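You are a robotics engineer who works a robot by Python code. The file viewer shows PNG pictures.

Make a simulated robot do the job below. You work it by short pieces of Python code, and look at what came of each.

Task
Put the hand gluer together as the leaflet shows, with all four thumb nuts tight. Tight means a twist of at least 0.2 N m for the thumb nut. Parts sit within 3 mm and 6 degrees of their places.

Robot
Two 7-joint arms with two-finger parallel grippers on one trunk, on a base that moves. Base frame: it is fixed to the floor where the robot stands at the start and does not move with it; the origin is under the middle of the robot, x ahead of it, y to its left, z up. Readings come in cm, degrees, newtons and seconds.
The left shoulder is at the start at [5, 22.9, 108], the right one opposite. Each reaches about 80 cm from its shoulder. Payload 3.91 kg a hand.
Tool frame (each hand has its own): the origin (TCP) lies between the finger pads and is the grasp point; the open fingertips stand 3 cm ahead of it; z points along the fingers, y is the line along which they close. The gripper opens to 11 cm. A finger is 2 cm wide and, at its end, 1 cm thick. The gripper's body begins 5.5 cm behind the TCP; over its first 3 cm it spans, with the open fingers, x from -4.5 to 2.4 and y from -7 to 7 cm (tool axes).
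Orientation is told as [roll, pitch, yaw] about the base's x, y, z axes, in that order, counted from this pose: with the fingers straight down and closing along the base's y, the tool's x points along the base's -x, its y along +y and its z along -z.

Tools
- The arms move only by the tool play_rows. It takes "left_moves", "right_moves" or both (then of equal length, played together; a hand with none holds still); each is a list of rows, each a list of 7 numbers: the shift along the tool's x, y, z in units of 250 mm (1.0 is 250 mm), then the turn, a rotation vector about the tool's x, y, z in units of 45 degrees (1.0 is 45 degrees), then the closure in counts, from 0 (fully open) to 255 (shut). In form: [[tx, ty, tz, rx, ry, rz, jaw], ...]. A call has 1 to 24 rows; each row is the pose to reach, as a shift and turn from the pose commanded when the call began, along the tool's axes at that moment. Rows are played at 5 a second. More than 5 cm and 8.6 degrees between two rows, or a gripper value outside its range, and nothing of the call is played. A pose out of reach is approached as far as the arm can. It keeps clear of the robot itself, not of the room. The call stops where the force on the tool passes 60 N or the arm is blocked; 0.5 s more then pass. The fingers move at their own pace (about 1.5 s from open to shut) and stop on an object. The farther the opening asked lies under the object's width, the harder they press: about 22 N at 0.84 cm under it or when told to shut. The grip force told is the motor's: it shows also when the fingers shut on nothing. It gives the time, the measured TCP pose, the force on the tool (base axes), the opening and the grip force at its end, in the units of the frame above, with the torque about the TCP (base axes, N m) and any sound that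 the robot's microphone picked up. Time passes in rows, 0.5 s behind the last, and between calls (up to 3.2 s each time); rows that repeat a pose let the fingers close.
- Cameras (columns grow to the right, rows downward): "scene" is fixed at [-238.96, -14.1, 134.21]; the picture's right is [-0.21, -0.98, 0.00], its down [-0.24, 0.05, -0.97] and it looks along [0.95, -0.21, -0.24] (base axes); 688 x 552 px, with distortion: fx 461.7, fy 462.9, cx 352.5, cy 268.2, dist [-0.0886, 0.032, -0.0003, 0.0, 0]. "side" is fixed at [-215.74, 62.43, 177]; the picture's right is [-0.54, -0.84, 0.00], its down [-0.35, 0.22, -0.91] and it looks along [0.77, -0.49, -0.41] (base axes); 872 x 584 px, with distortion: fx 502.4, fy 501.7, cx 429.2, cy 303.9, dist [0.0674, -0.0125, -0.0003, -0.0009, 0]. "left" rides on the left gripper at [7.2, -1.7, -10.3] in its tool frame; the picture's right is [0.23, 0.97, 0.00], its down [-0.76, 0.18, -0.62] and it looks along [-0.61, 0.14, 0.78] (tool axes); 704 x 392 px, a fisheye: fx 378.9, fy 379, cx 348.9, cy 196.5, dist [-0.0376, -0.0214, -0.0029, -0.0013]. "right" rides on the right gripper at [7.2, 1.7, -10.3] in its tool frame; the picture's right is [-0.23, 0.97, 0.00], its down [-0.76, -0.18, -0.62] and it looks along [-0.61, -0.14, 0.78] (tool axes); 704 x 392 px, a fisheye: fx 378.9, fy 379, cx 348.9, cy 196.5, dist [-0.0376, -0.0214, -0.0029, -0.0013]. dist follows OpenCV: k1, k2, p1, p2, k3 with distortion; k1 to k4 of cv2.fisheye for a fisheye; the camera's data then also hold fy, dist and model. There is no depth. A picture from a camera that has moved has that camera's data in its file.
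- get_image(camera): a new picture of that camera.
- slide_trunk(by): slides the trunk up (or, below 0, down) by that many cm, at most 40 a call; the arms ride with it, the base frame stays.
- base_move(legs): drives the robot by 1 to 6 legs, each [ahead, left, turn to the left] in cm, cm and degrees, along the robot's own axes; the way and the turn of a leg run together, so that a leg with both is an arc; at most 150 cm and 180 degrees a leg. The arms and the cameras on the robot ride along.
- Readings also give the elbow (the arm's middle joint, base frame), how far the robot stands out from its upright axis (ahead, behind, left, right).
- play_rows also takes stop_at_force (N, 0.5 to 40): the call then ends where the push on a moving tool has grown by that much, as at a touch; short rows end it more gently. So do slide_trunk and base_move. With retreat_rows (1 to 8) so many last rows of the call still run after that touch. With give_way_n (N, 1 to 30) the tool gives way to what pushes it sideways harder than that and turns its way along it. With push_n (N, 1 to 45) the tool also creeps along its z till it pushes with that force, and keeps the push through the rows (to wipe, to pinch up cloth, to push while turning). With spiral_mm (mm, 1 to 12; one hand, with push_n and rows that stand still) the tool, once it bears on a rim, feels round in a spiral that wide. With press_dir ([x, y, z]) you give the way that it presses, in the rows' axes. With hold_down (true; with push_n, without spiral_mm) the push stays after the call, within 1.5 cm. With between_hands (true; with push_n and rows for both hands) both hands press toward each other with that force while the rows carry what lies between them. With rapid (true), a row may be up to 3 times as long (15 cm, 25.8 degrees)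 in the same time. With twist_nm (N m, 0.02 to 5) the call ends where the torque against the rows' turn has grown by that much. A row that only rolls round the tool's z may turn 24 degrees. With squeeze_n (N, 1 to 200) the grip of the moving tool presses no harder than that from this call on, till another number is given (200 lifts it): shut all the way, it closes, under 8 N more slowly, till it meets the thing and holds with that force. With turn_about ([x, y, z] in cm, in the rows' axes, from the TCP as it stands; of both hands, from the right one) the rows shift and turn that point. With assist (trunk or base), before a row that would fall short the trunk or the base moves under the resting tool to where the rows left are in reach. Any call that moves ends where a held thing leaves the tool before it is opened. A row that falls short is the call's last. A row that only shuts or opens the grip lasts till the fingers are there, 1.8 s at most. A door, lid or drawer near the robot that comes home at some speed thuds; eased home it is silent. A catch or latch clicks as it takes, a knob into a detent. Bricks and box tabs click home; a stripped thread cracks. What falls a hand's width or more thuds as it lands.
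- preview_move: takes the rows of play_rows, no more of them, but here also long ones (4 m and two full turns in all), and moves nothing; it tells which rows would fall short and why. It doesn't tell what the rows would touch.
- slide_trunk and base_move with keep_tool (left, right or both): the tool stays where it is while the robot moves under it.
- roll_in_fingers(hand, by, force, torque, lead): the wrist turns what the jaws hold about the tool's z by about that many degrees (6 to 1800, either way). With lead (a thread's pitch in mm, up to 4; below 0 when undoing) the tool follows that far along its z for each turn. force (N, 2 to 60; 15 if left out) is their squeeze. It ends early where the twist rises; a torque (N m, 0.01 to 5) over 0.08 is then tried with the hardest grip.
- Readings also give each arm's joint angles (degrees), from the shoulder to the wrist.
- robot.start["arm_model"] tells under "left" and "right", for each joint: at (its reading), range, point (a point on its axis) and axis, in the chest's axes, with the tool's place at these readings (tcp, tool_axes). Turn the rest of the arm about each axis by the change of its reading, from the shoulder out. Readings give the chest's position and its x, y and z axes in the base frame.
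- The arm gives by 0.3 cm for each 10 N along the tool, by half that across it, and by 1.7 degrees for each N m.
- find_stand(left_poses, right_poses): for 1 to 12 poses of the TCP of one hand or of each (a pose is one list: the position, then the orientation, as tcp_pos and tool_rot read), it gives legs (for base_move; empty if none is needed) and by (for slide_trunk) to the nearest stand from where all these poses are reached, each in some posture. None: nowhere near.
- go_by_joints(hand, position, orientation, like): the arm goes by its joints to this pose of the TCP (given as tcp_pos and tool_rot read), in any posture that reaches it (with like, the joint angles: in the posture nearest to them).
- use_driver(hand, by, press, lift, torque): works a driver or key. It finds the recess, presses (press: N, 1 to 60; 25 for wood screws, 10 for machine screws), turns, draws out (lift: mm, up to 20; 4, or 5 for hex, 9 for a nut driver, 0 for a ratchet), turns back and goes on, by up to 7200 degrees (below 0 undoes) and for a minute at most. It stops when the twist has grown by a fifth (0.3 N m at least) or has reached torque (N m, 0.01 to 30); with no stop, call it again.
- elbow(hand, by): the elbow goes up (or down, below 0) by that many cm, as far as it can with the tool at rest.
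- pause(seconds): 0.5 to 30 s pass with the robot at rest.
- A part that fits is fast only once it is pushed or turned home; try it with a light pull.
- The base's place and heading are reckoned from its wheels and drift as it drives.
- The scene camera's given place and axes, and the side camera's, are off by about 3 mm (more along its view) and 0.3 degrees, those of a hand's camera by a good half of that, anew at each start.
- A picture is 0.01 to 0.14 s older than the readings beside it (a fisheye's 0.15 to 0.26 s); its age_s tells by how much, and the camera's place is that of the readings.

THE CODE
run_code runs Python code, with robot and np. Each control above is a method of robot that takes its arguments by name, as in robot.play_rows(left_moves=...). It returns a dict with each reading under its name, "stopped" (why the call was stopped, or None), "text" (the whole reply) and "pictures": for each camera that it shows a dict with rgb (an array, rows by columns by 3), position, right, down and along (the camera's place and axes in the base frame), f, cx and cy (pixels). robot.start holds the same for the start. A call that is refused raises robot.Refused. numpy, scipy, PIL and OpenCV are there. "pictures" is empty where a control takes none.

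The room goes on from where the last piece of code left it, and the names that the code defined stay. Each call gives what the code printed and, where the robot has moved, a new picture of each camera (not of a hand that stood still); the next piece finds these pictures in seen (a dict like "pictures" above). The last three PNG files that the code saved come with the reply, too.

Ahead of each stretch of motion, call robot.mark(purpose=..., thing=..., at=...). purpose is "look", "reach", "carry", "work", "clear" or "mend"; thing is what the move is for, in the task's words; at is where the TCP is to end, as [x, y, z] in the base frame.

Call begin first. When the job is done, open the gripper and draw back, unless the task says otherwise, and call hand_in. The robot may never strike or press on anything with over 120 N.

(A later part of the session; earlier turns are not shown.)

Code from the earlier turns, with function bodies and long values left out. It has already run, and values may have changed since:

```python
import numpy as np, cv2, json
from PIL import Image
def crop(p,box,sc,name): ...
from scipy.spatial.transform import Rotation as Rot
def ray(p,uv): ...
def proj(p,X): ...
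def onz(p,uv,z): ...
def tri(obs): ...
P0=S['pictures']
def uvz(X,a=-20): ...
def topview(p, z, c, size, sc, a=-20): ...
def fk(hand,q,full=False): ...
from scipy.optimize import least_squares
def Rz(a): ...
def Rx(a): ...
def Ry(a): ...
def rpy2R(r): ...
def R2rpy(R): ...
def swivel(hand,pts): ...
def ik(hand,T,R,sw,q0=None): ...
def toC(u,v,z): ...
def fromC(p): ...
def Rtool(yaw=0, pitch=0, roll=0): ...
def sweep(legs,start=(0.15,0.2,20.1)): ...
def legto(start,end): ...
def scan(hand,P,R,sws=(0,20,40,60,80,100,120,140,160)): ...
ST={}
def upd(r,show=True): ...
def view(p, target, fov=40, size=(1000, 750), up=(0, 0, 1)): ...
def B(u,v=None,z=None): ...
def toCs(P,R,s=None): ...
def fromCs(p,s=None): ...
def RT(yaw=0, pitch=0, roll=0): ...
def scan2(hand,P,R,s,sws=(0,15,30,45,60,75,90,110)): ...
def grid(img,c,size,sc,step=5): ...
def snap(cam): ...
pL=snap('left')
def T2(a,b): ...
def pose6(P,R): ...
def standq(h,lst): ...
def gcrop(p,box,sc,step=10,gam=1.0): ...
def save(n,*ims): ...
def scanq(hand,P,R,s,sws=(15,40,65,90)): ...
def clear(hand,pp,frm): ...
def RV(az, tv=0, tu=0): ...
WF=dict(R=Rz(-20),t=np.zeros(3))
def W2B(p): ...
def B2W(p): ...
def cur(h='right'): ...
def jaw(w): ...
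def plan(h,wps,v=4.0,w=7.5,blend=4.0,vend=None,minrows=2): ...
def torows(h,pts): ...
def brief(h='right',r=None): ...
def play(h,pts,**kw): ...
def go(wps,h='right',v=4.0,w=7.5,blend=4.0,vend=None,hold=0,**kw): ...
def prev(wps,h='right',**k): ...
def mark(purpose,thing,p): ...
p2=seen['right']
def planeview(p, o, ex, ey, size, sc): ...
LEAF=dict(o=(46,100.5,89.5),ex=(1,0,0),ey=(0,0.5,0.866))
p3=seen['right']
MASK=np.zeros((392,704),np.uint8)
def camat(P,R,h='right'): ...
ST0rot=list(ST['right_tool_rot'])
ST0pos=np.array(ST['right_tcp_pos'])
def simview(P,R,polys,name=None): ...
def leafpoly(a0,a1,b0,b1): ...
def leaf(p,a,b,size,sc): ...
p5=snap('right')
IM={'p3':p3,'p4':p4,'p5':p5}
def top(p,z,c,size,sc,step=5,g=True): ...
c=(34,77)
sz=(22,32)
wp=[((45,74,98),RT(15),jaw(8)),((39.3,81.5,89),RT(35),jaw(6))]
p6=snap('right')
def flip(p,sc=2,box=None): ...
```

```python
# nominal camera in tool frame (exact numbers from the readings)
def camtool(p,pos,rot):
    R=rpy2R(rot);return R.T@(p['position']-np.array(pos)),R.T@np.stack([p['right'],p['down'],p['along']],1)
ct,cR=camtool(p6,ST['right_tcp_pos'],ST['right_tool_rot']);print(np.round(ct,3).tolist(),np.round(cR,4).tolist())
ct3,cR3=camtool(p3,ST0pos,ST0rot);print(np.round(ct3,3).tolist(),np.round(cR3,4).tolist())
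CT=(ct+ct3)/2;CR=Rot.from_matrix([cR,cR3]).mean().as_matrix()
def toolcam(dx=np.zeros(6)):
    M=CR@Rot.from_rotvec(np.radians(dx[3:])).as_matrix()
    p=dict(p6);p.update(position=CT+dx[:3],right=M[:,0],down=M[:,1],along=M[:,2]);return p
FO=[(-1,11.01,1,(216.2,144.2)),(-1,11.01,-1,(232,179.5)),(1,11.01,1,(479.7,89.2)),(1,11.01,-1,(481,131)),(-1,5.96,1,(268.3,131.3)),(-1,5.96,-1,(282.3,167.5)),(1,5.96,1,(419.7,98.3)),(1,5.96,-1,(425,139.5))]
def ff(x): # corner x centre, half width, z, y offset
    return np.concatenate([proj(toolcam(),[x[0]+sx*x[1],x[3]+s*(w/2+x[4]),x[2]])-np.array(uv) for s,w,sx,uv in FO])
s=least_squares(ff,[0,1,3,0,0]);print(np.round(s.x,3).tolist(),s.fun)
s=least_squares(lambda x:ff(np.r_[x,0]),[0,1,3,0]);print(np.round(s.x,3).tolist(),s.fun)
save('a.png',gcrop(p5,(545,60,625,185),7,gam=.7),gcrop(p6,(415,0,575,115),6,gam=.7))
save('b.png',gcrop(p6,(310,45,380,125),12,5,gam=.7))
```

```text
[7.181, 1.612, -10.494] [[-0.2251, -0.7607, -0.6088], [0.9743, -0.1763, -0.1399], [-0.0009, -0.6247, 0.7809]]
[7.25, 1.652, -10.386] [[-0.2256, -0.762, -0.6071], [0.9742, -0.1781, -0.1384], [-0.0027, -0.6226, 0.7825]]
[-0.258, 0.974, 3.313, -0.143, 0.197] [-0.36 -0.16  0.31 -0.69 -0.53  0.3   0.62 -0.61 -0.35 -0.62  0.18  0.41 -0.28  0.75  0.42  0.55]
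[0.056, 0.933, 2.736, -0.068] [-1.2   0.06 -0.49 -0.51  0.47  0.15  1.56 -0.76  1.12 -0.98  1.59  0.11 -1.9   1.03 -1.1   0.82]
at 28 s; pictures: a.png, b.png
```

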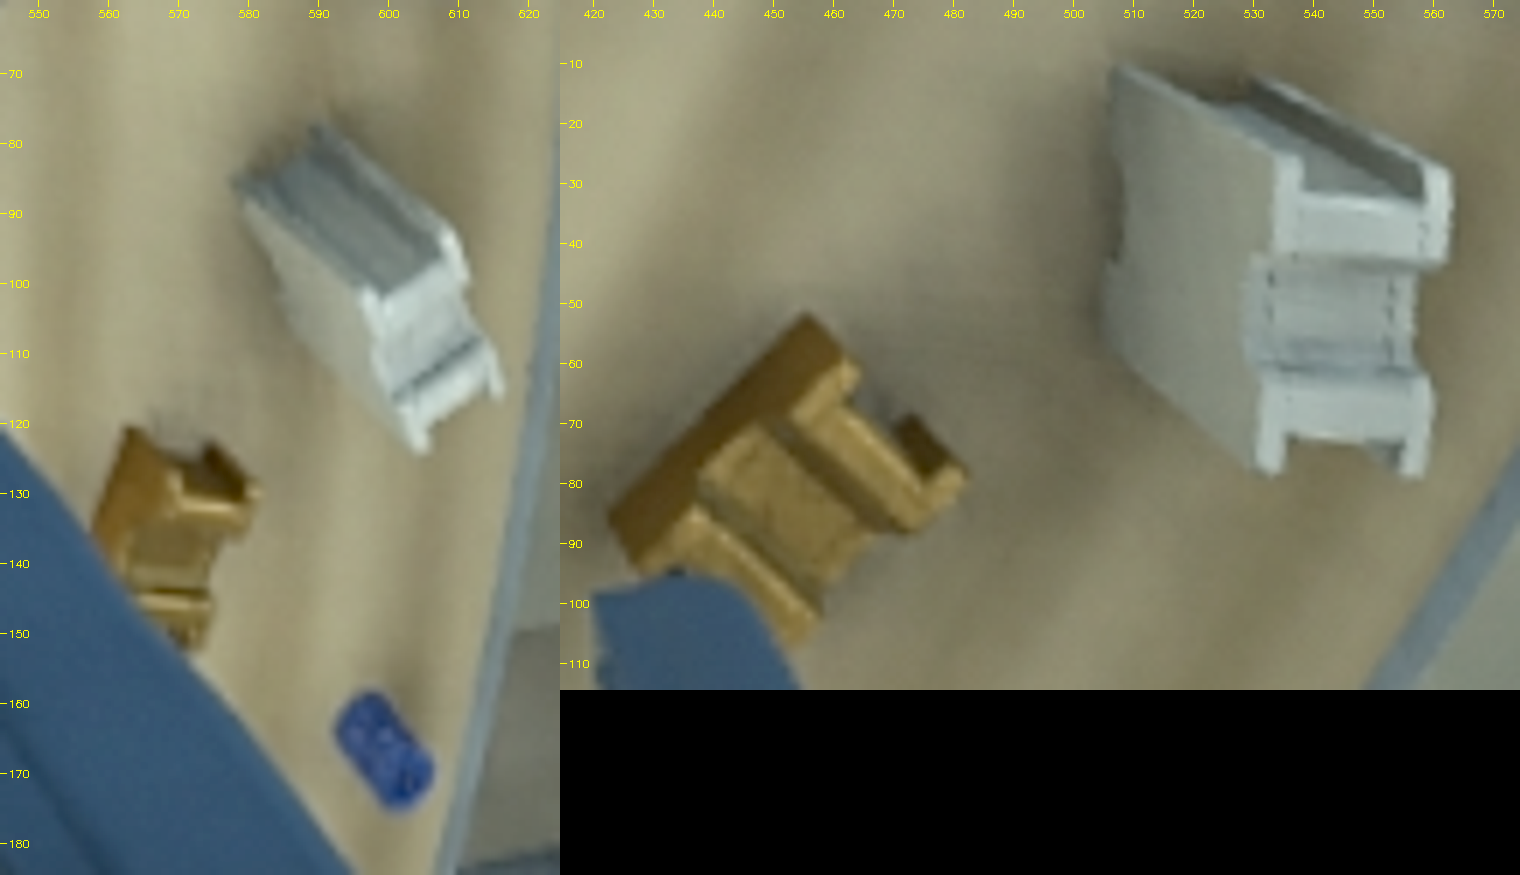

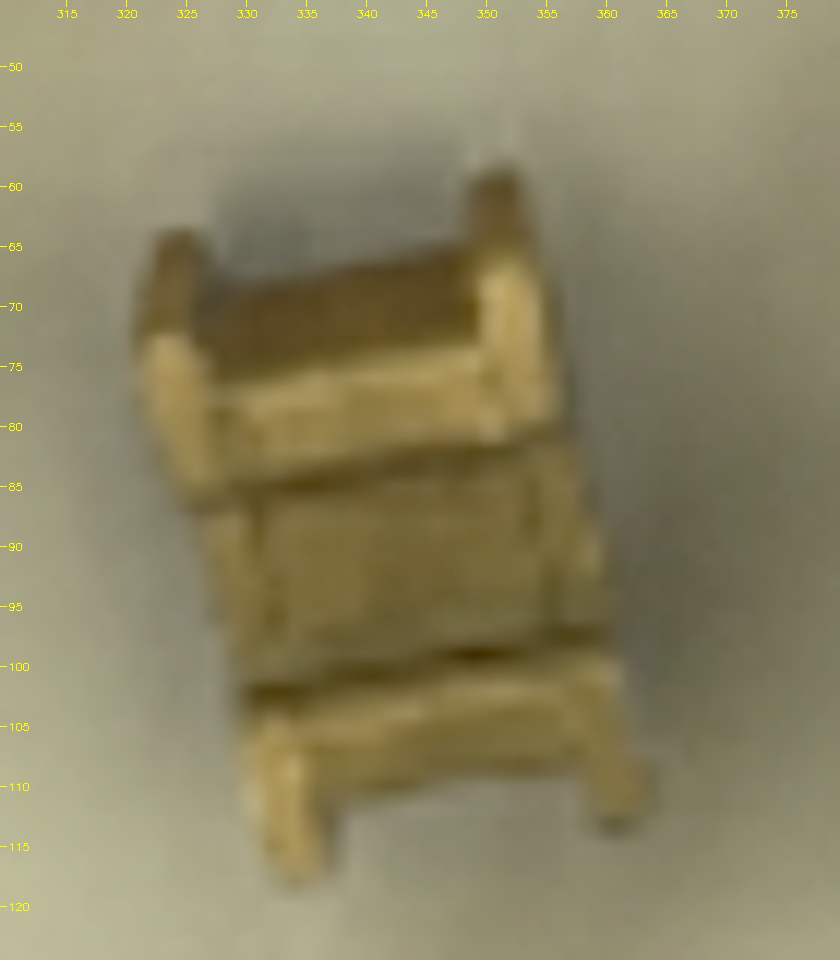

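```python
def triW(obs):
    X,e=tri(obs);return np.round(B2W(X),2).tolist(),[x.tolist() for x in e]
for n,a,b in(('g top NL',(596,101.5),(534,25.5)),('g top NR',(609.5,92.5),(563,27.5)),('g top FR',(617,116),(559,78.5)),('g top FL',(604,124.5),(530.5,78.5)),('g bot NL',(577.5,85.5),(506,10.5)),('g bot NR',(590,77.5),(531,11.5)),
             ('B bot NL',(562.5,120.5),(455.3,51.5)),('B top NL',(569.5,127),(463,60)),('B top NR',(582,129),(483,78.5)),('B bot NR',(575,123),(473,68.5))):
    print(n,triW([(p5,a),(p6,b)]))
def onW(p,uv,z): return B2W(onz(p,uv,z+WF['t'][2]))
for z in(77.6,77.9,78.2):
    print(z,[np.round(onW(p6,uv,z)[:2],2).tolist() for uv in((321,73),(354.3,66),(364,113.5),(331.7,118.5))])
print([np.round(onW(p6,uv,76.4)[:2],2).tolist() for uv in((322.3,64),(352.8,58.5))])
```

```text
g top NL ([31.08, 73.88, 79.77], [[0.2, -0.0], [-0.4, -0.1]])
g top NR ([29.43, 72.91, 79.98], [[0.1, -0.0], [-0.3, -0.2]])
g top FR ([27.93, 75.79, 80.02], [[0.4, 0.0], [-0.8, -0.4]])
g top FL ([29.5, 76.83, 79.7], [[0.4, -0.0], [-0.8, -0.3]])
g bot NL ([31.2, 73.89, 75.85], [[-0.2, 0.0], [0.2, 0.1]])
g bot NR ([29.63, 72.96, 76.06], [[-0.4, 0.0], [0.6, 0.2]])
B bot NL ([32.9, 78.19, 75.63], [[-0.1, -0.0], [0.1, 0.0]])
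B top NL ([32.71, 78.25, 77.05], [[-0.2, 0.0], [0.3, 0.1]])
B top NR ([30.88, 78.76, 77.07], [[-0.1, -0.0], [0.1, 0.0]])
B bot NR ([31.22, 78.67, 75.8], [[-0.4, 0.1], [0.7, 0.2]])
77.6 [[40.53, 82.41], [38.85, 81.27], [37.07, 84.0], [38.84, 85.09]]
77.9 [[40.55, 82.3], [38.89, 81.18], [37.14, 83.87], [38.88, 84.94]]
78.2 [[40.57, 82.2], [38.94, 81.09], [37.21, 83.74], [38.92, 84.8]]
[[40.59, 82.23], [38.95, 81.2]]
at 28 s; pictures: none, as the robot has not moved
```

```python
def maskof(p,w=11):
    m=MASK.copy()
    if w<10.5:
        d=(11-w)/2
        cv2.fillPoly(m,[np.array([(110,272),(160,198),(200,147),(218+21*d,143-5*d),(235+21*d,180-5*d),(205+27*d,268)]),np.array([(527-28*d,225),(480-24*d,130+4*d),(478-24*d,86+4*d),(500,85),(605,193)])],1)
    return cv2.dilate(m,np.ones((7,7),np.uint8))
def planemaps(p,o,ex,ey,size,sc):
    n=(int(size[0]*sc),int(size[1]*sc))
    a,b=np.meshgrid((np.arange(n[0])-n[0]/2)/sc,-(np.arange(n[1])-n[1]/2)/sc)
    X=np.array(o,float)+a[...,None]*np.array(ex,float)+b[...,None]*np.array(ey,float)
    m=proj(p,X.reshape(-1,3)@WF['R'].T+WF['t']).reshape(n[1],n[0],2).astype(np.float32)
    return m,X
def rect(p,w,o,ex,ey,size,sc):
    m,X=planemaps(p,o,ex,ey,size,sc)
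    g=cv2.remap(cv2.cvtColor(p['rgb'],cv2.COLOR_RGB2GRAY),m[...,0],m[...,1],cv2.INTER_CUBIC).astype(np.float32)
    ok=1-maskof(p,w);ok[:3]=0;ok[-3:]=0;ok[:,:3]=0;ok[:,-3:]=0
    yy,xx=np.mgrid[:392,:704];ok[np.hypot(xx-349,yy-196)>365]=0
    ok=cv2.remap(ok,m[...,0],m[...,1],cv2.INTER_NEAREST)
    return g,ok,m,X
def match(ref,oth,pt,h=14,sr=20):
    x,y=int(pt[0]),int(pt[1]);g,ok,m,X=ref;g2,ok2,m2,_=oth;H,W=g.shape
    if min(x,y)<h+sr+1 or x>=W-h-sr-1 or y>=H-h-sr-1: return None
    if ok[y-h:y+h+1,x-h:x+h+1].min()==0: return None
    r=cv2.matchTemplate(g2[y-h-sr:y+h+sr+1,x-h-sr:x+h+sr+1],g[y-h:y+h+1,x-h:x+h+1],cv2.TM_CCOEFF_NORMED)
    _,mx,_,(i,j)=cv2.minMaxLoc(r)
    if mx<0.85 or min(i,j)<1 or max(i,j)>2*sr-1: return None
    dx=(r[j,i-1]-r[j,i+1])/(2*(r[j,i-1]-2*r[j,i]+r[j,i+1]));dy=(r[j-1,i]-r[j+1,i])/(2*(r[j-1,i]-2*r[j,i]+r[j+1,i]))
    X2,Y2=x+i-sr+dx,y+j-sr+dy
    if ok2[int(Y2)-h:int(Y2)+h+1,int(X2)-h:int(X2)+h+1].min()==0: return None
    return np.array([cv2.getRectSubPix(np.ascontiguousarray(m2[...,k]),(1,1),(float(X2),float(Y2)))[0,0] for k in(0,1)])
IM.update(p2=p2)
wid=dict(p2=11,p3=11,p4=11,p5=11,p6=5.96)
RC={k:rect(IM[k],wid[k],size=(52,36),sc=14,**LEAF) for k in('p2','p3','p4','p6')}
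for k in RC: RC[k]=(cv2.GaussianBlur(RC[k][0],(0,0),{'p2':.3,'p3':.6}.get(k,1.2)),)+RC[k][1:]
OBS=[];PTS=[]
for refk in('p4','p6','p3'):
    ref=RC[refk];Xp=ref[3]
    mk=ref[1].copy();mk[:40]=0;mk[-50:]=0;mk[:,:110]=0;mk[:,-40:]=0
    for pt in cv2.goodFeaturesToTrack(ref[0],60,0.05,22,mask=mk,blockSize=9).reshape(-1,2):
        x,y=int(pt[0]),int(pt[1]);o=[(refk,ref[2][y,x].astype(float))]
        for k in RC:
            if k!=refk:
                r=match(ref,RC[k],pt)
                if r is not None:o.append((k,r))
        if len(o)>1:
            PTS.append(Xp[y,x]);OBS+=[(len(PTS)-1,k,uv) for k,uv in o]
from collections import Counter
print(len(PTS),Counter(k for _,k,_ in OBS))
save('a.png',np.vstack([np.hstack([np.dstack([RC[k][0]*RC[k][1]]*3).clip(0,255).astype(np.uint8) for k in ks]) for ks in(('p2','p3'),('p4','p6'))]))
```

```text
Traceback (most recent call last):
  File "code35", line 34, in <module>
    RC={k:rect(IM[k],wid[k],size=(52,36),sc=14,**LEAF) for k in('p2','p3','p4','p6')}
          ~~~~^^^^^^^^^^^^^^^^^^^^^^^^^^^^^^^^^^^^^^^^
  File "code35", line 17, in rect
    ok=1-maskof(p,w);ok[:3]=0;ok[-3:]=0;ok[:,:3]=0;ok[:,-3:]=0
         ~~~~~~^^^^^
  File "code35", line 6, in maskof
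    cv2.fillPoly(m,[np.array([(110,272),(160,198),(200,147),(218+21*d,143-5*d),(235+21*d,180-5*d),(205+27*d,268)]),np.array([(527-28*d,225),(480-24*d,130+4*d),(478-24*d,86+4*d),(500,85),(605,193)])],1)
    ~~~~~~~~~~~~^^^^^^^^^^^^^^^^^^^^^^^^^^^^^^^^^^^^^^^^^^^^^^^^^^^^^^^^^^^^^^^^^^^^^^^^^^^^^^^^^^^^^^^^^^^^^^^^^^^^^^^^^^^^^^^^^^^^^^^^^^^^^^^^^^^^^^^^^^^^^^^^^^^^^^^^^^^^^^^^^^^^^^^^^^^^^^^^^^^^^^^^^
cv2.error: OpenCV(4.12.0) /io/opencv/modules/imgproc/src/drawing.cpp:2426: error: (-215:Assertion failed) p.checkVector(2, CV_32S) > 0 in function 'fillPoly'
at 28 s; pictures: none, as the robot has not moved
```

```python
def maskof(p,w=11):
    m=MASK.copy()
    if w<10.5:
        d=(11-w)/2
        for poly in([(110,272),(160,198),(200,147),(218+21*d,143-5*d),(235+21*d,180-5*d),(205+27*d,268)],[(527-28*d,225),(480-24*d,130+4*d),(478-24*d,86+4*d),(500,85),(605,193)]):
            cv2.fillPoly(m,[np.array(poly).astype(np.int32)],1)
    return cv2.dilate(m,np.ones((7,7),np.uint8))
RC={k:rect(IM[k],wid[k],size=(52,36),sc=14,**LEAF) for k in('p2','p3','p4','p6')}
for k in RC: RC[k]=(cv2.GaussianBlur(RC[k][0],(0,0),{'p2':.3,'p3':.6}.get(k,1.2)),)+RC[k][1:]
OBS=[];PTS=[]
for refk in('p4','p6','p3'):
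    ref=RC[refk];Xp=ref[3]
    mk=ref[1].copy();mk[:40]=0;mk[-50:]=0;mk[:,:110]=0;mk[:,-40:]=0
    for pt in cv2.goodFeaturesToTrack(ref[0],60,0.05,22,mask=mk,blockSize=9).reshape(-1,2):
        x,y=int(pt[0]),int(pt[1]);o=[(refk,ref[2][y,x].astype(float))]
        for k in RC:
            if k!=refk:
                r=match(ref,RC[k],pt)
                if r is not None:o.append((k,r))
        if len(o)>1:
            PTS.append(Xp[y,x]);OBS+=[(len(PTS)-1,k,uv) for k,uv in o]
from collections import Counter
print(len(PTS),Counter(k for _,k,_ in OBS))
save('a.png',np.vstack([np.hstack([np.dstack([RC[k][0]*RC[k][1]]*3).clip(0,255).astype(np.uint8) for k in ks]) for ks in(('p2','p3'),('p4','p6'))]))
```

```text
108 Counter({'p3': 106, 'p4': 87, 'p2': 73, 'p6': 46})
at 28 s; pictures: a.png
```

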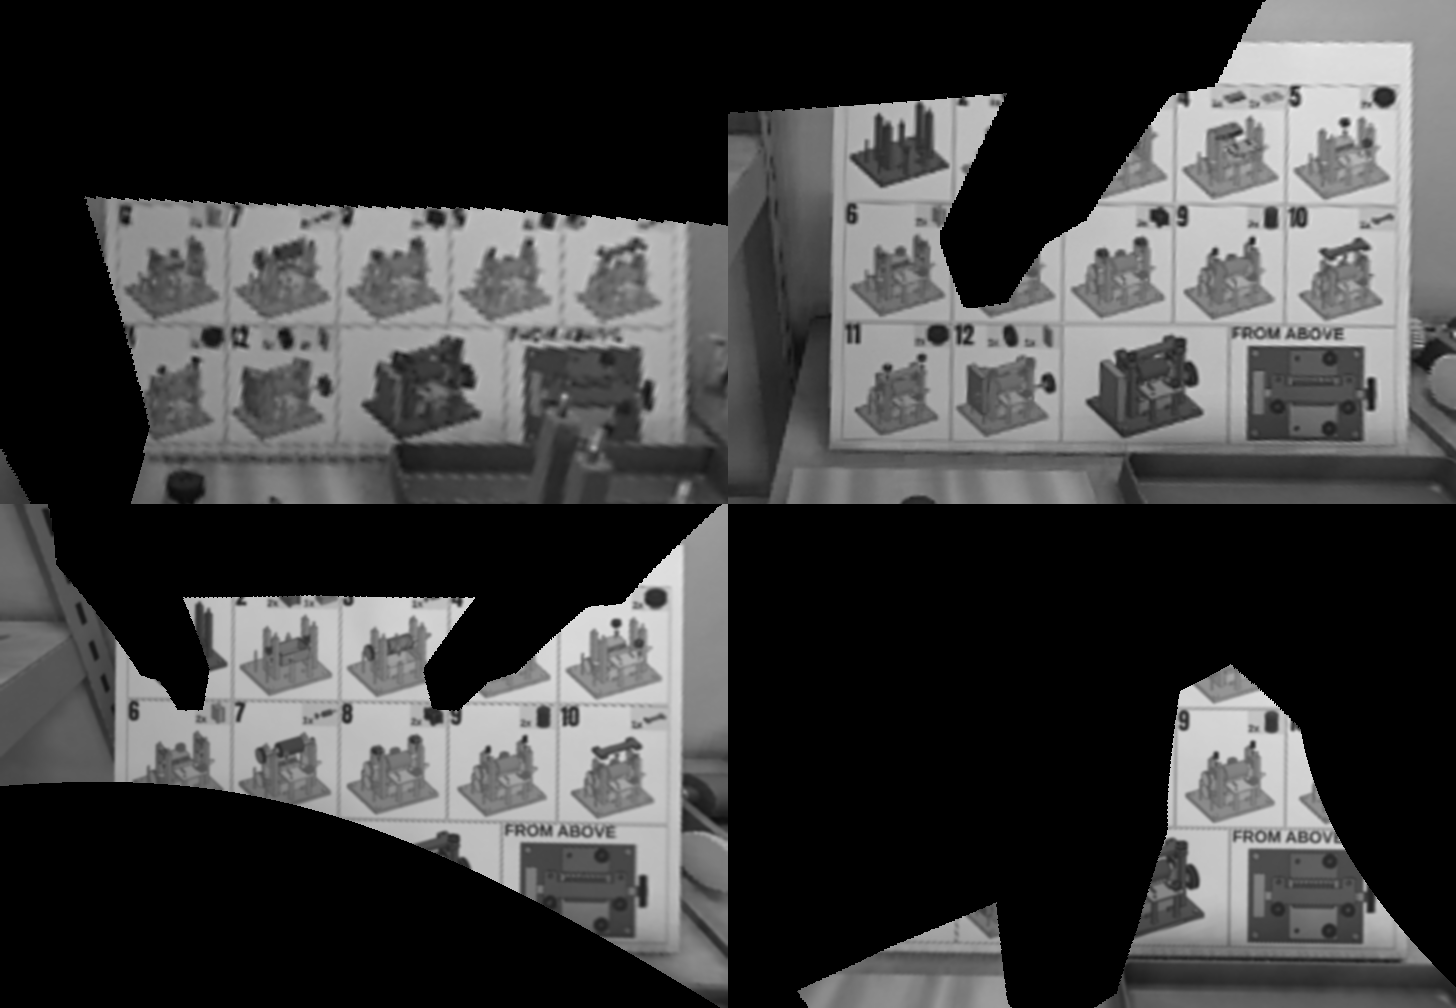

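```python
save('a.png',gcrop(p5,(215,0,455,230),6,10,gam=.8))
save('b.png',gcrop(p2,(200,10,500,200),5,10,gam=.7))
save('c.png',gcrop(pL,(520,70,704,260),6,10,gam=.9))
```

```text
at 28 s; pictures: a.png, b.png, c.png
```

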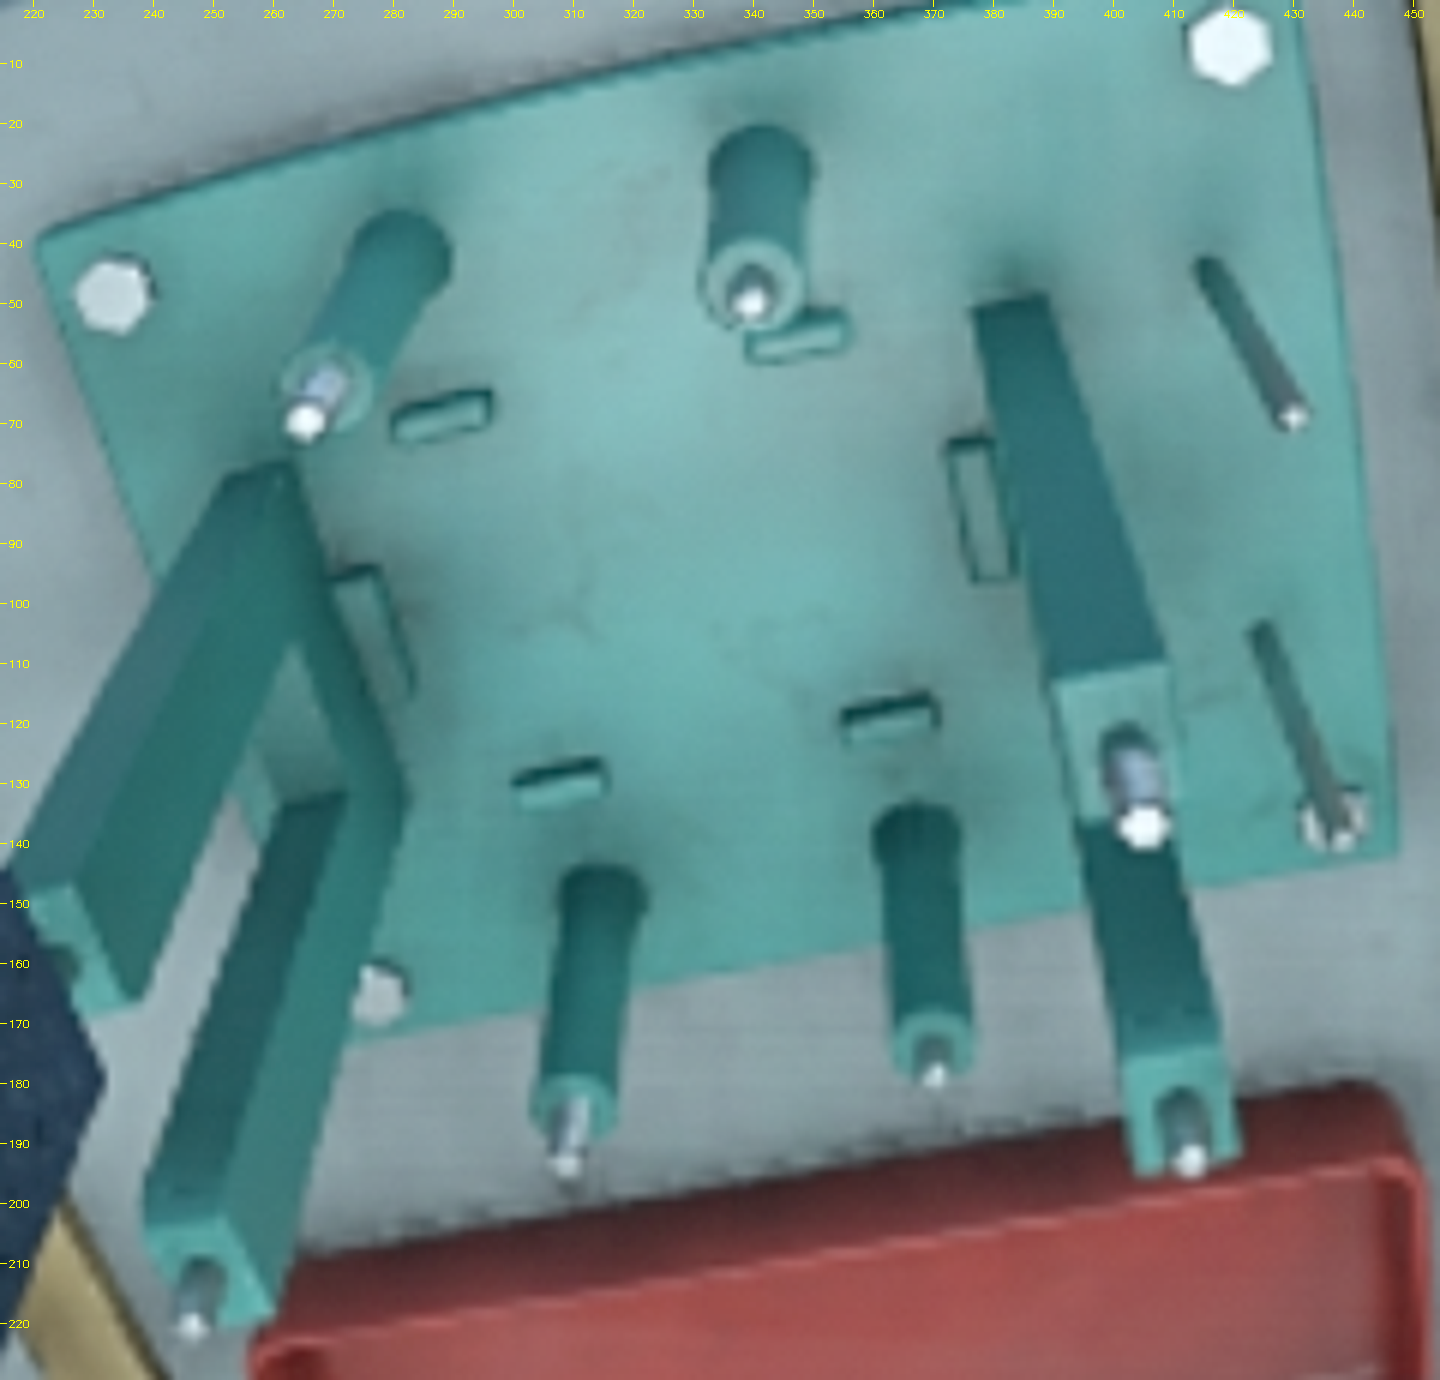

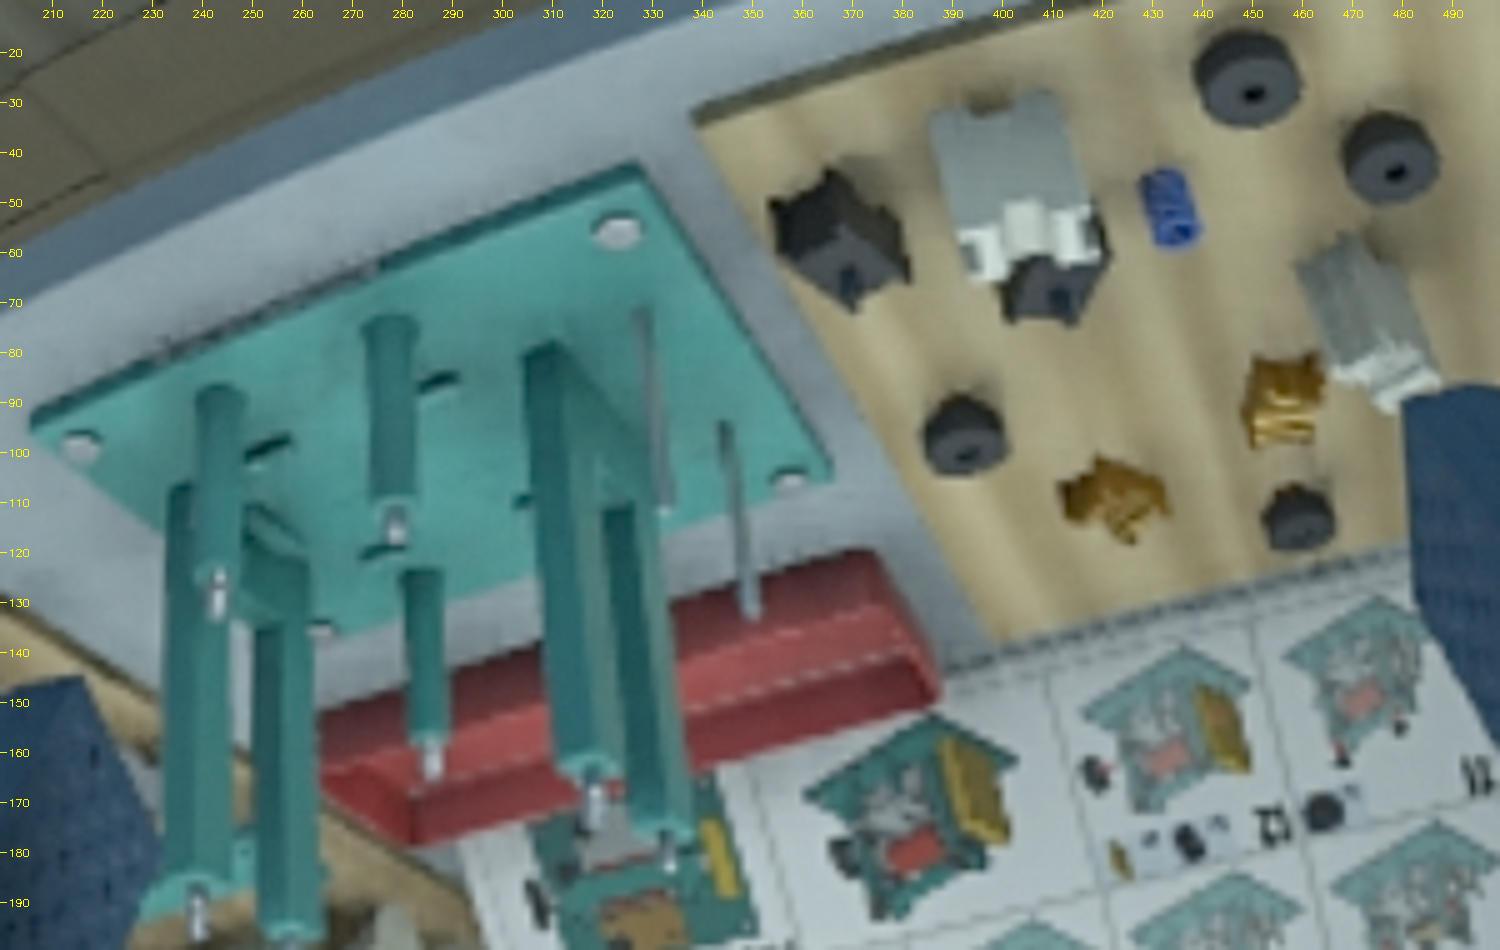

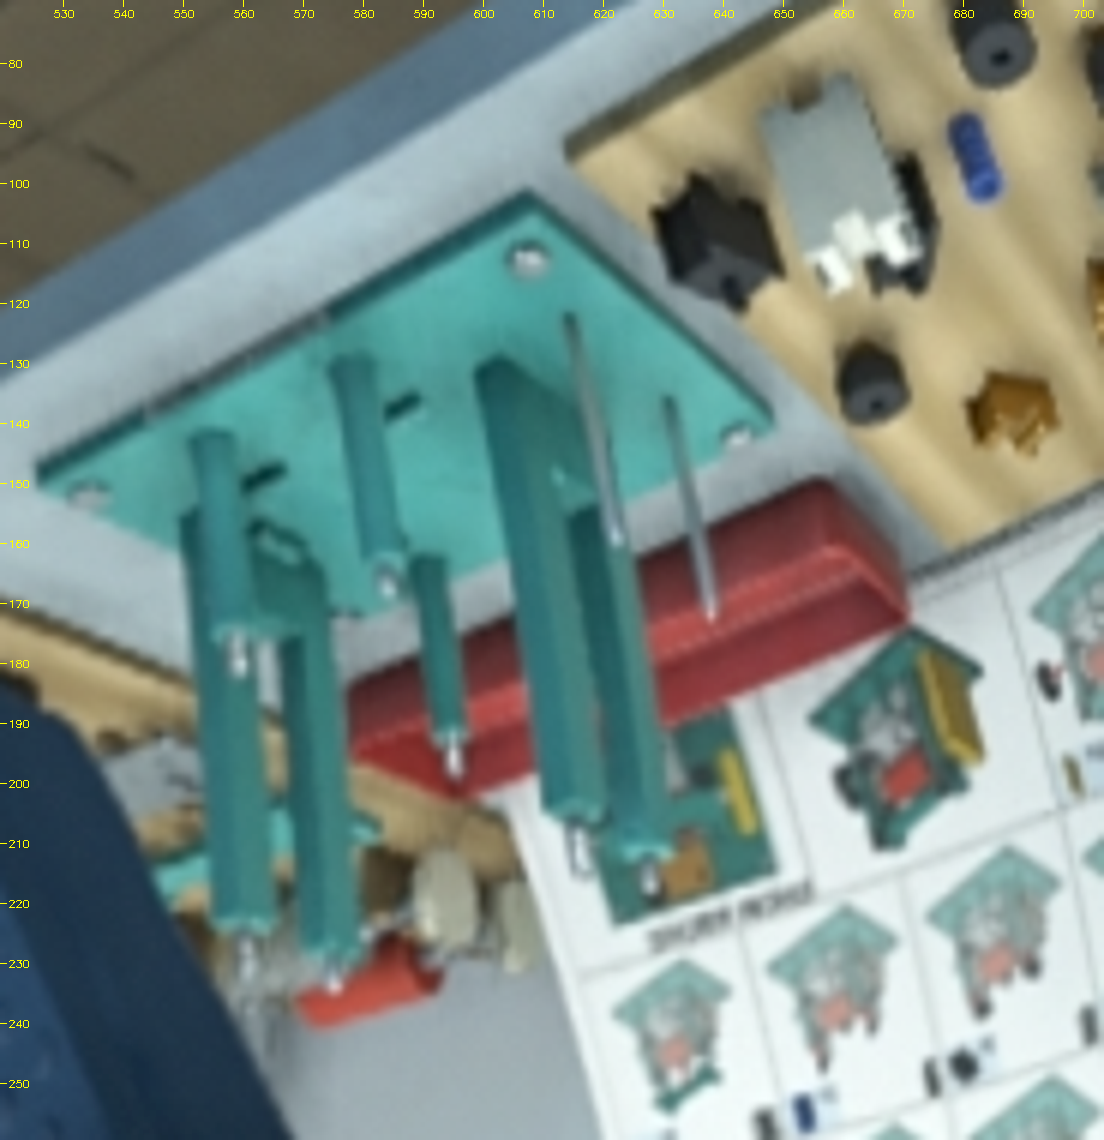

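```python
from scipy.sparse import lil_matrix
NAMED={}
def addobs(name,k,uv,sig=0.6): NAMED.setdefault(name,{})[k]=(np.array(uv,float),sig)
def addcrop(k,box,sc,d,sig=0.6):
    for n,(X,Y) in d.items(): addobs(n,k,(box[0]+X/sc-.5,box[1]+Y/sc-.5),sig)
addcrop('p5',(215,0),6,dict(scFR=(113,296),scFL=(1230,47),scBR=(378,996),plFR=(35,238),plBL=(1400,857),sRF=(305,421),sLF=(751,301),sLB=(934,1076),sRB=(567,1164),tLF=(1144,827),tLB=(1190,1160),tRB=(192,1326),rodF=(1294,415),rodFb=(1208,265),rodBb=(1260,630),LFb1=(972,310),LFt1=(1053,681),LFt2=(1166,662)))
addcrop('p2',(200,10),5,dict(scFR=(82,447),scFL=(617,231),scBR=(321,631),plFR=(27,428),plBL=(836,478),sRF=(219,614),sLF=(397,539),sRB=(433,774),tLF=(596,825),tLB=(669,864),rodF=(666,510),rodFb=(641,312),rodBb=(724,424),n1=(1254,94),n2=(1394,173),n4=(1300,532)),0.7)
for n,a,b in(('gNL',(596,101.5),(534,25.5)),('gNR',(609.5,92.5),(563,27.5)),('gFR',(617,116),(559,78.5)),('gFL',(604,124.5),(530.5,78.5)),('gbNL',(577.5,85.5),(506,10.5)),('gbNR',(590,77.5),(531,11.5)),('BbNL',(562.5,120.5),(455.3,51.5)),('BtNL',(569.5,127),(463,60)),('BtNR',(582,129),(483,78.5))):
    addobs(n,'p5',a,.8);addobs(n,'p6',b,.8)
def darkcen(p,uv,r=4):
    g=cv2.cvtColor(p['rgb'],cv2.COLOR_RGB2GRAY).astype(float);x,y=int(round(uv[0])),int(round(uv[1]))
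    for _ in range(3):
        w=g[y-r:y+r+1,x-r:x+r+1];w=np.clip(np.median(w)-w-3,0,None)**2;yy,xx=np.mgrid[y-r:y+r+1,x-r:x+r+1]
        c=np.array([(w*xx).sum(),(w*yy).sum()])/w.sum();x,y=int(round(c[0])),int(round(c[1]))
    return c
for n,k,uv in(('n1','p5',(583,7)),('n2','p5',(609,47)),('n4','p6',(400,172)),('n4','p3',(247,22))):
    c_=darkcen(IM[k],uv);print(n,k,c_);addobs(n,k,c_,.5)
VS=dict(p2=(.08,.1,True),p3=(.15,.2,False),p4=(.1,.15,False))   # sigma cm, deg, own odometry
HE=np.zeros(6)
def camM(p): return np.stack([p['right'],p['down'],p['along']],1)
def corr(p,he=None,d=None):
    he=HE if he is None else he
    M=camM(p);Rt=M@CR.T;pos=p['position']+Rt@he[:3];M=M@Rot.from_rotvec(np.radians(he[3:])).as_matrix()
    if d is not None: pos=pos+d[:3];M=Rot.from_rotvec(np.radians(d[3:])).as_matrix()@M
    q=dict(p);q.update(position=pos,right=M[:,0],down=M[:,1],along=M[:,2]);return q
def BA(useleaf=True,fing=True,verbose=True):
    obs=[];X0=[];names=[]
    if useleaf:
        X0=[W2B(x) for x in PTS];names=[None]*len(PTS);obs=[(i,k,uv,.5) for i,k,uv in OBS]
    for n,d in NAMED.items():
        if len(d)<2: continue
        X0.append(tri([(IM[k],uv) for k,(uv,_) in d.items()])[0]);names.append(n);obs+=[(len(X0)-1,k,uv,sg) for k,(uv,sg) in d.items()]
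    ks=sorted({o[1] for o in obs});nv=len(ks);n0=6+5+6*nv
    by={k:[o for o in obs if o[1]==k] for k in ks}
    by={k:(np.array([o[0] for o in v]),np.array([o[2] for o in v]),np.array([o[3] for o in v])) for k,v in by.items()}
    sg=[]
    for k in ks:
        a,b,own=VS.get(k,(.05,.08,False));sg.append([3,3,a,b,b,3] if own else [a,a,a,b,b,b])
    sg=np.array(sg)
    def f(x):
        he=x[:6];fx=x[6:11];D=x[11:n0].reshape(nv,6);X=x[n0:].reshape(-1,3)
        r=[he/[.17,.17,.17,.17,.17,.17],(fx-[0,1,3,0,0])/[.04,.1,.1,.02,.2],(D/sg).ravel()]
        tc=toolcam(he);r.append(np.concatenate([proj(tc,[fx[0]+sx*fx[1],fx[3]+s*(w/2+fx[4]),fx[2]])-np.array(uv) for s,w,sx,uv in FO])/(1.0 if fing else 1e3))
        for j,k in enumerate(ks):
            i,uv,s=by[k];e=((proj(corr(IM[k],he,D[j]),X[i])-uv)/s[:,None]).ravel()
            r.append(np.sign(e)*np.sqrt(2*2.25*(np.sqrt(1+e**2/2.25)-1)))
        return np.concatenate(r)
    x0=np.r_[HE,0,1,3,0,0,np.zeros(6*nv),np.ravel(X0)];m=len(f(x0));Sp=lil_matrix((m,len(x0)),dtype=int)
    r0=n0+2*len(FO);Sp[:n0,:n0]=np.eye(n0,dtype=int);Sp[n0:r0,:11]=1
    for j,k in enumerate(ks):
        for i in by[k][0]:
            Sp[r0:r0+2,:6]=1;Sp[r0:r0+2,11+6*j:17+6*j]=1;Sp[r0:r0+2,n0+3*i:n0+3*i+3]=1;r0+=2
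    from scipy.optimize._numdiff import approx_derivative,group_columns
    grp=group_columns(Sp)
    x=x0.copy()
    for it in range(12):
        J=approx_derivative(f,x,abs_step=1e-4,method='2-point',sparsity=(Sp,grp)).toarray();r=f(x)
        H=J.T@J;dx=np.linalg.solve(H+1e-6*np.eye(len(x)),-J.T@r);x+=dx
        if np.abs(dx).max()<2e-3: break
    C=np.linalg.inv(H);r=f(x);D=x[11:n0].reshape(nv,6)
    if verbose:
        print('he',np.round(x[:6],3).tolist(),'+-',np.sqrt(np.diag(C))[:6],'fing',x[6:11],'rms',np.sqrt(np.mean(r[n0:]**2)))
        for j,k in enumerate(ks): print(' ',k,D[j])
    out={n:(B2W(x[n0+3*i:n0+3*i+3]),np.sqrt(np.diag(C))[n0+3*i:n0+3*i+3]) for i,n in enumerate(names) if n}
    return x[:6],dict(zip(ks,D)),out
he,DV,XP=BA()
for n,(x,s) in XP.items(): print(n,x,s)
he2,_,_=BA(fing=False)
```

```text
n1 p5 [583.86   6.08]
n2 p5 [608.36  47.39]
n4 p6 [399.55 172.28]
n4 p3 [247.28  22.16]
he [0.124, 0.114, -0.075, -0.04, -0.006, 0.1] +- [0.07 0.05 0.11 0.11 0.12 0.11] fing [-0.02  0.96  3.01  0.    0.13] rms 0.3053333249389348
  p2 [-0.05 -0.59  0.03  0.03  0.01  0.15]
  p3 [-0.12 -0.16  0.14  0.03 -0.11 -0.02]
  p4 [-0.03  0.    0.04 -0.02 -0.02  0.04]
  p5 [ 0.01  0.03 -0.02  0.03 -0.03 -0.  ]
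  p6 [ 0.01 -0.01 -0.02 -0.04  0.03 -0.03]
scFR [64.25 63.12 77.35] [0.18 0.11 0.34]
scFL [47.71 63.47 77.32] [0.08 0.14 0.29]
scBR [64.52 76.35 77.14] [0.25 0.22 0.37]
plFR [65.29 61.89 76.91] [0.18 0.11 0.35]
plBL [46.86 77.83 76.82] [0.1  0.25 0.3 ]
sRF [60.02 64.04 83.98] [0.13 0.11 0.27]
sLF [54.58 64.04 83.78] [0.09 0.12 0.26]
sRB [60.21 75.56 84.03] [0.2  0.21 0.3 ]
tLF [51.59 67.75 90.98] [0.08 0.15 0.2 ]
tLB [51.68 72.3  90.4 ] [0.09 0.19 0.21]
rodF [48.59 66.85 83.61] [0.07 0.15 0.24]
rodFb [48.59 66.76 77.28] [0.08 0.16 0.29]
rodBb [48.72 72.98 77.07] [0.09 0.2  0.3 ]
n1 [31.87 64.15 78.64] [0.14 0.17 0.25]
n2 [28.7  68.52 78.62] [0.14 0.2  0.25]
n4 [33.23 86.71 78.29] [0.07 0.14 0.19]
gNL [31.18 73.73 80.13] [0.13 0.11 0.26]
gNR [29.54 72.76 80.31] [0.15 0.11 0.26]
gFR [28.05 75.62 80.38] [0.17 0.14 0.29]
gFL [29.62 76.63 80.09] [0.16 0.15 0.3 ]
gbNL [31.31 73.74 76.25] [0.13 0.12 0.3 ]
gbNR [29.77 72.82 76.45] [0.15 0.12 0.3 ]
BbNL [33.02 77.96 76.09] [0.12 0.15 0.34]
BtNL [32.84 78.03 77.49] [0.12 0.15 0.33]
BtNR [31.04 78.52 77.52] [0.14 0.17 0.34]
he [-0.014, 0.154, -0.092, -0.025, 0.021, 0.119] +- [0.11 0.14 0.15 0.12 0.12 0.13] fing [-0.  1.  3.  0.  0.] rms 0.29050548337976884
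  p2 [-0.15 -0.6   0.01  0.01  0.02  0.11]
  p3 [-0.12 -0.16  0.12  0.02 -0.08 -0.02]
  p4 [-0.06  0.01  0.01 -0.03  0.    0.05]
  p5 [ 0.    0.03 -0.01  0.04 -0.01  0.01]
  p6 [ 0.03 -0.01 -0.02 -0.02  0.   -0.03]
at 28 s; pictures: none, as the robot has not moved
```

```python
HE=he.copy()
def C(k): return corr(IM[k],HE,DV.get(k))
LOG={}
def shot(k):
    p=snap('right');IM[k]=p;LOG[k]=dict(pos=np.array(ST['right_tcp_pos']),rot=list(ST['right_tool_rot']),w=ST['right_width'],q=list(ST['right_joint angles']))
    ct,cR=camtool(p,ST['right_tcp_pos'],ST['right_tool_rot'])
    print(k,'cam in tool',ct,'rot',np.degrees(Rot.from_matrix(cR@CR.T).as_rotvec()))
    return C(k)
def rectfit(P):
    # P: NL,NR,FR,FL corners (room) -> centre, heading of long axis, length, width
    P=np.array(P);a=(P[3]+P[2]-P[0]-P[1])[:2]/2;b=(P[0]+P[3]-P[1]-P[2])[:2]/2
    ang=np.degrees(np.arctan2(a[1],a[0]));angb=np.degrees(np.arctan2(b[1],b[0]))+90
    return P.mean(0),round(ang,1),round(angb,1),round(np.linalg.norm(a),2),round(np.linalg.norm(b),2)
cA=((321,73),(354.3,66),(364,113.5),(331.7,118.5))
for z in(77.5,77.8): print(rectfit([onW(C('p6'),uv,z) for uv in cA]))
cen,ang,angb,_,_=rectfit([onW(C('p6'),uv,77.7) for uv in cA]);yawA=(ang*2+angb)/3-90
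G=np.array([cen[0],cen[1],80.4]);mark('reach','bearing',G-[0,0,.6])
go([(G+[0,0,4],RT(yawA),jaw(4.2)),(G,None,jaw(3.8))],v=3)
r=go([(G-[0,0,1.6],RT(yawA))],v=0.2,stop_at_force=2.5)
```

```text
(array([38.78, 83.07, 77.5 ]), np.float64(122.6), np.float64(122.7), np.float64(3.24), np.float64(2.07))
(array([38.82, 82.95, 77.8 ]), np.float64(122.6), np.float64(122.7), np.float64(3.19), np.float64(2.04))
t 29.7 stop None | p [38.97 83.12 80.65] rpy [ 0.   0.  33.1] F [-0.2  0.7 -0.5] M [0.03 0.   0.01] w 3.79 g 0.1
   q [32.2, 42.9, -49.3, 75.8, 53.4, -76.1, 11.0] elbow [ 57.8  61.2 107.8] chest z 127.35
   >> right joints allow a turn about the tool's z of: [220.0, -190.0]
t 31.7 stop stopped in row 7 (right hand): the force on the tool changed by as much as was asked; the commanded pose now lies on the row's line, as far along as the tool got | p [38.66 83.08 79.97] rpy [ 0.  -0.2 32.6] F [ 0.1  0.3 -0.6] M [0.02 0.04 0.01] w 3.79 g 0.1
   q [32.0, 42.0, -49.5, 74.3, 52.9, -75.2, 11.1] elbow [ 57.4  61.2 107.9] chest z 127.35
   >> right joints allow a turn about the tool's z of: [220.0, -190.0]
   >> stopped in row 7 (right hand): the force on the tool changed by as much as was asked; the commanded pose now lies on the row's line, as far along as the tool got
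at 32 s; pictures: scene, right, side
```

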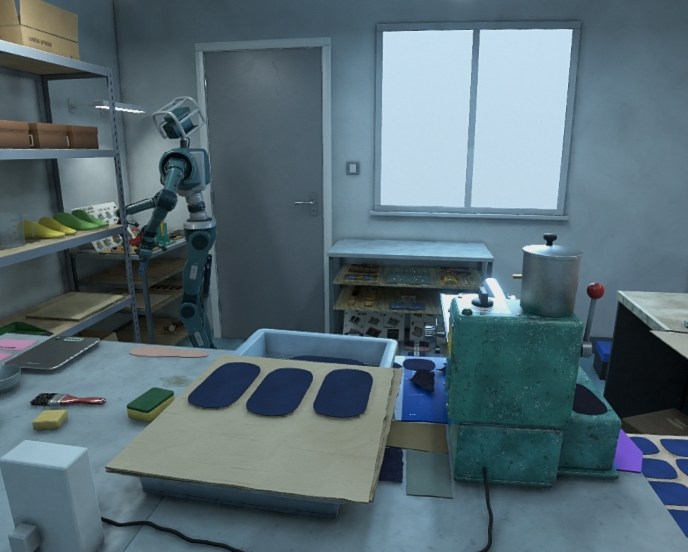

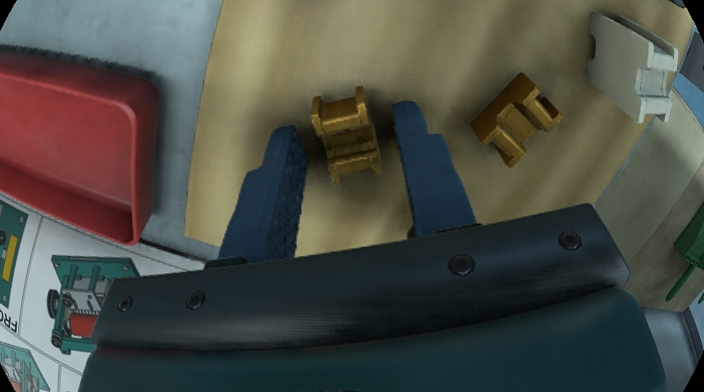

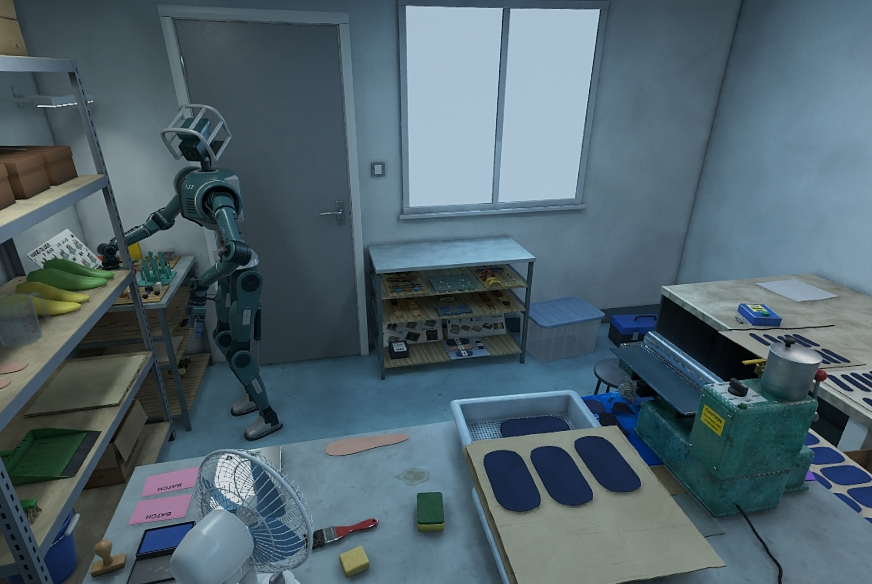

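```python
p7=shot('p7')
save('a.png',gcrop(p7,(270,70,430,200),8,5,gam=.7))
save('b.png',gcrop(p7,(465,0,690,175),6,10,gam=.7))
```

```text
p7 cam in tool [  7.35   1.56 -10.42] rot [0.09 0.15 0.1 ]
at 32 s; pictures: a.png, b.png
```

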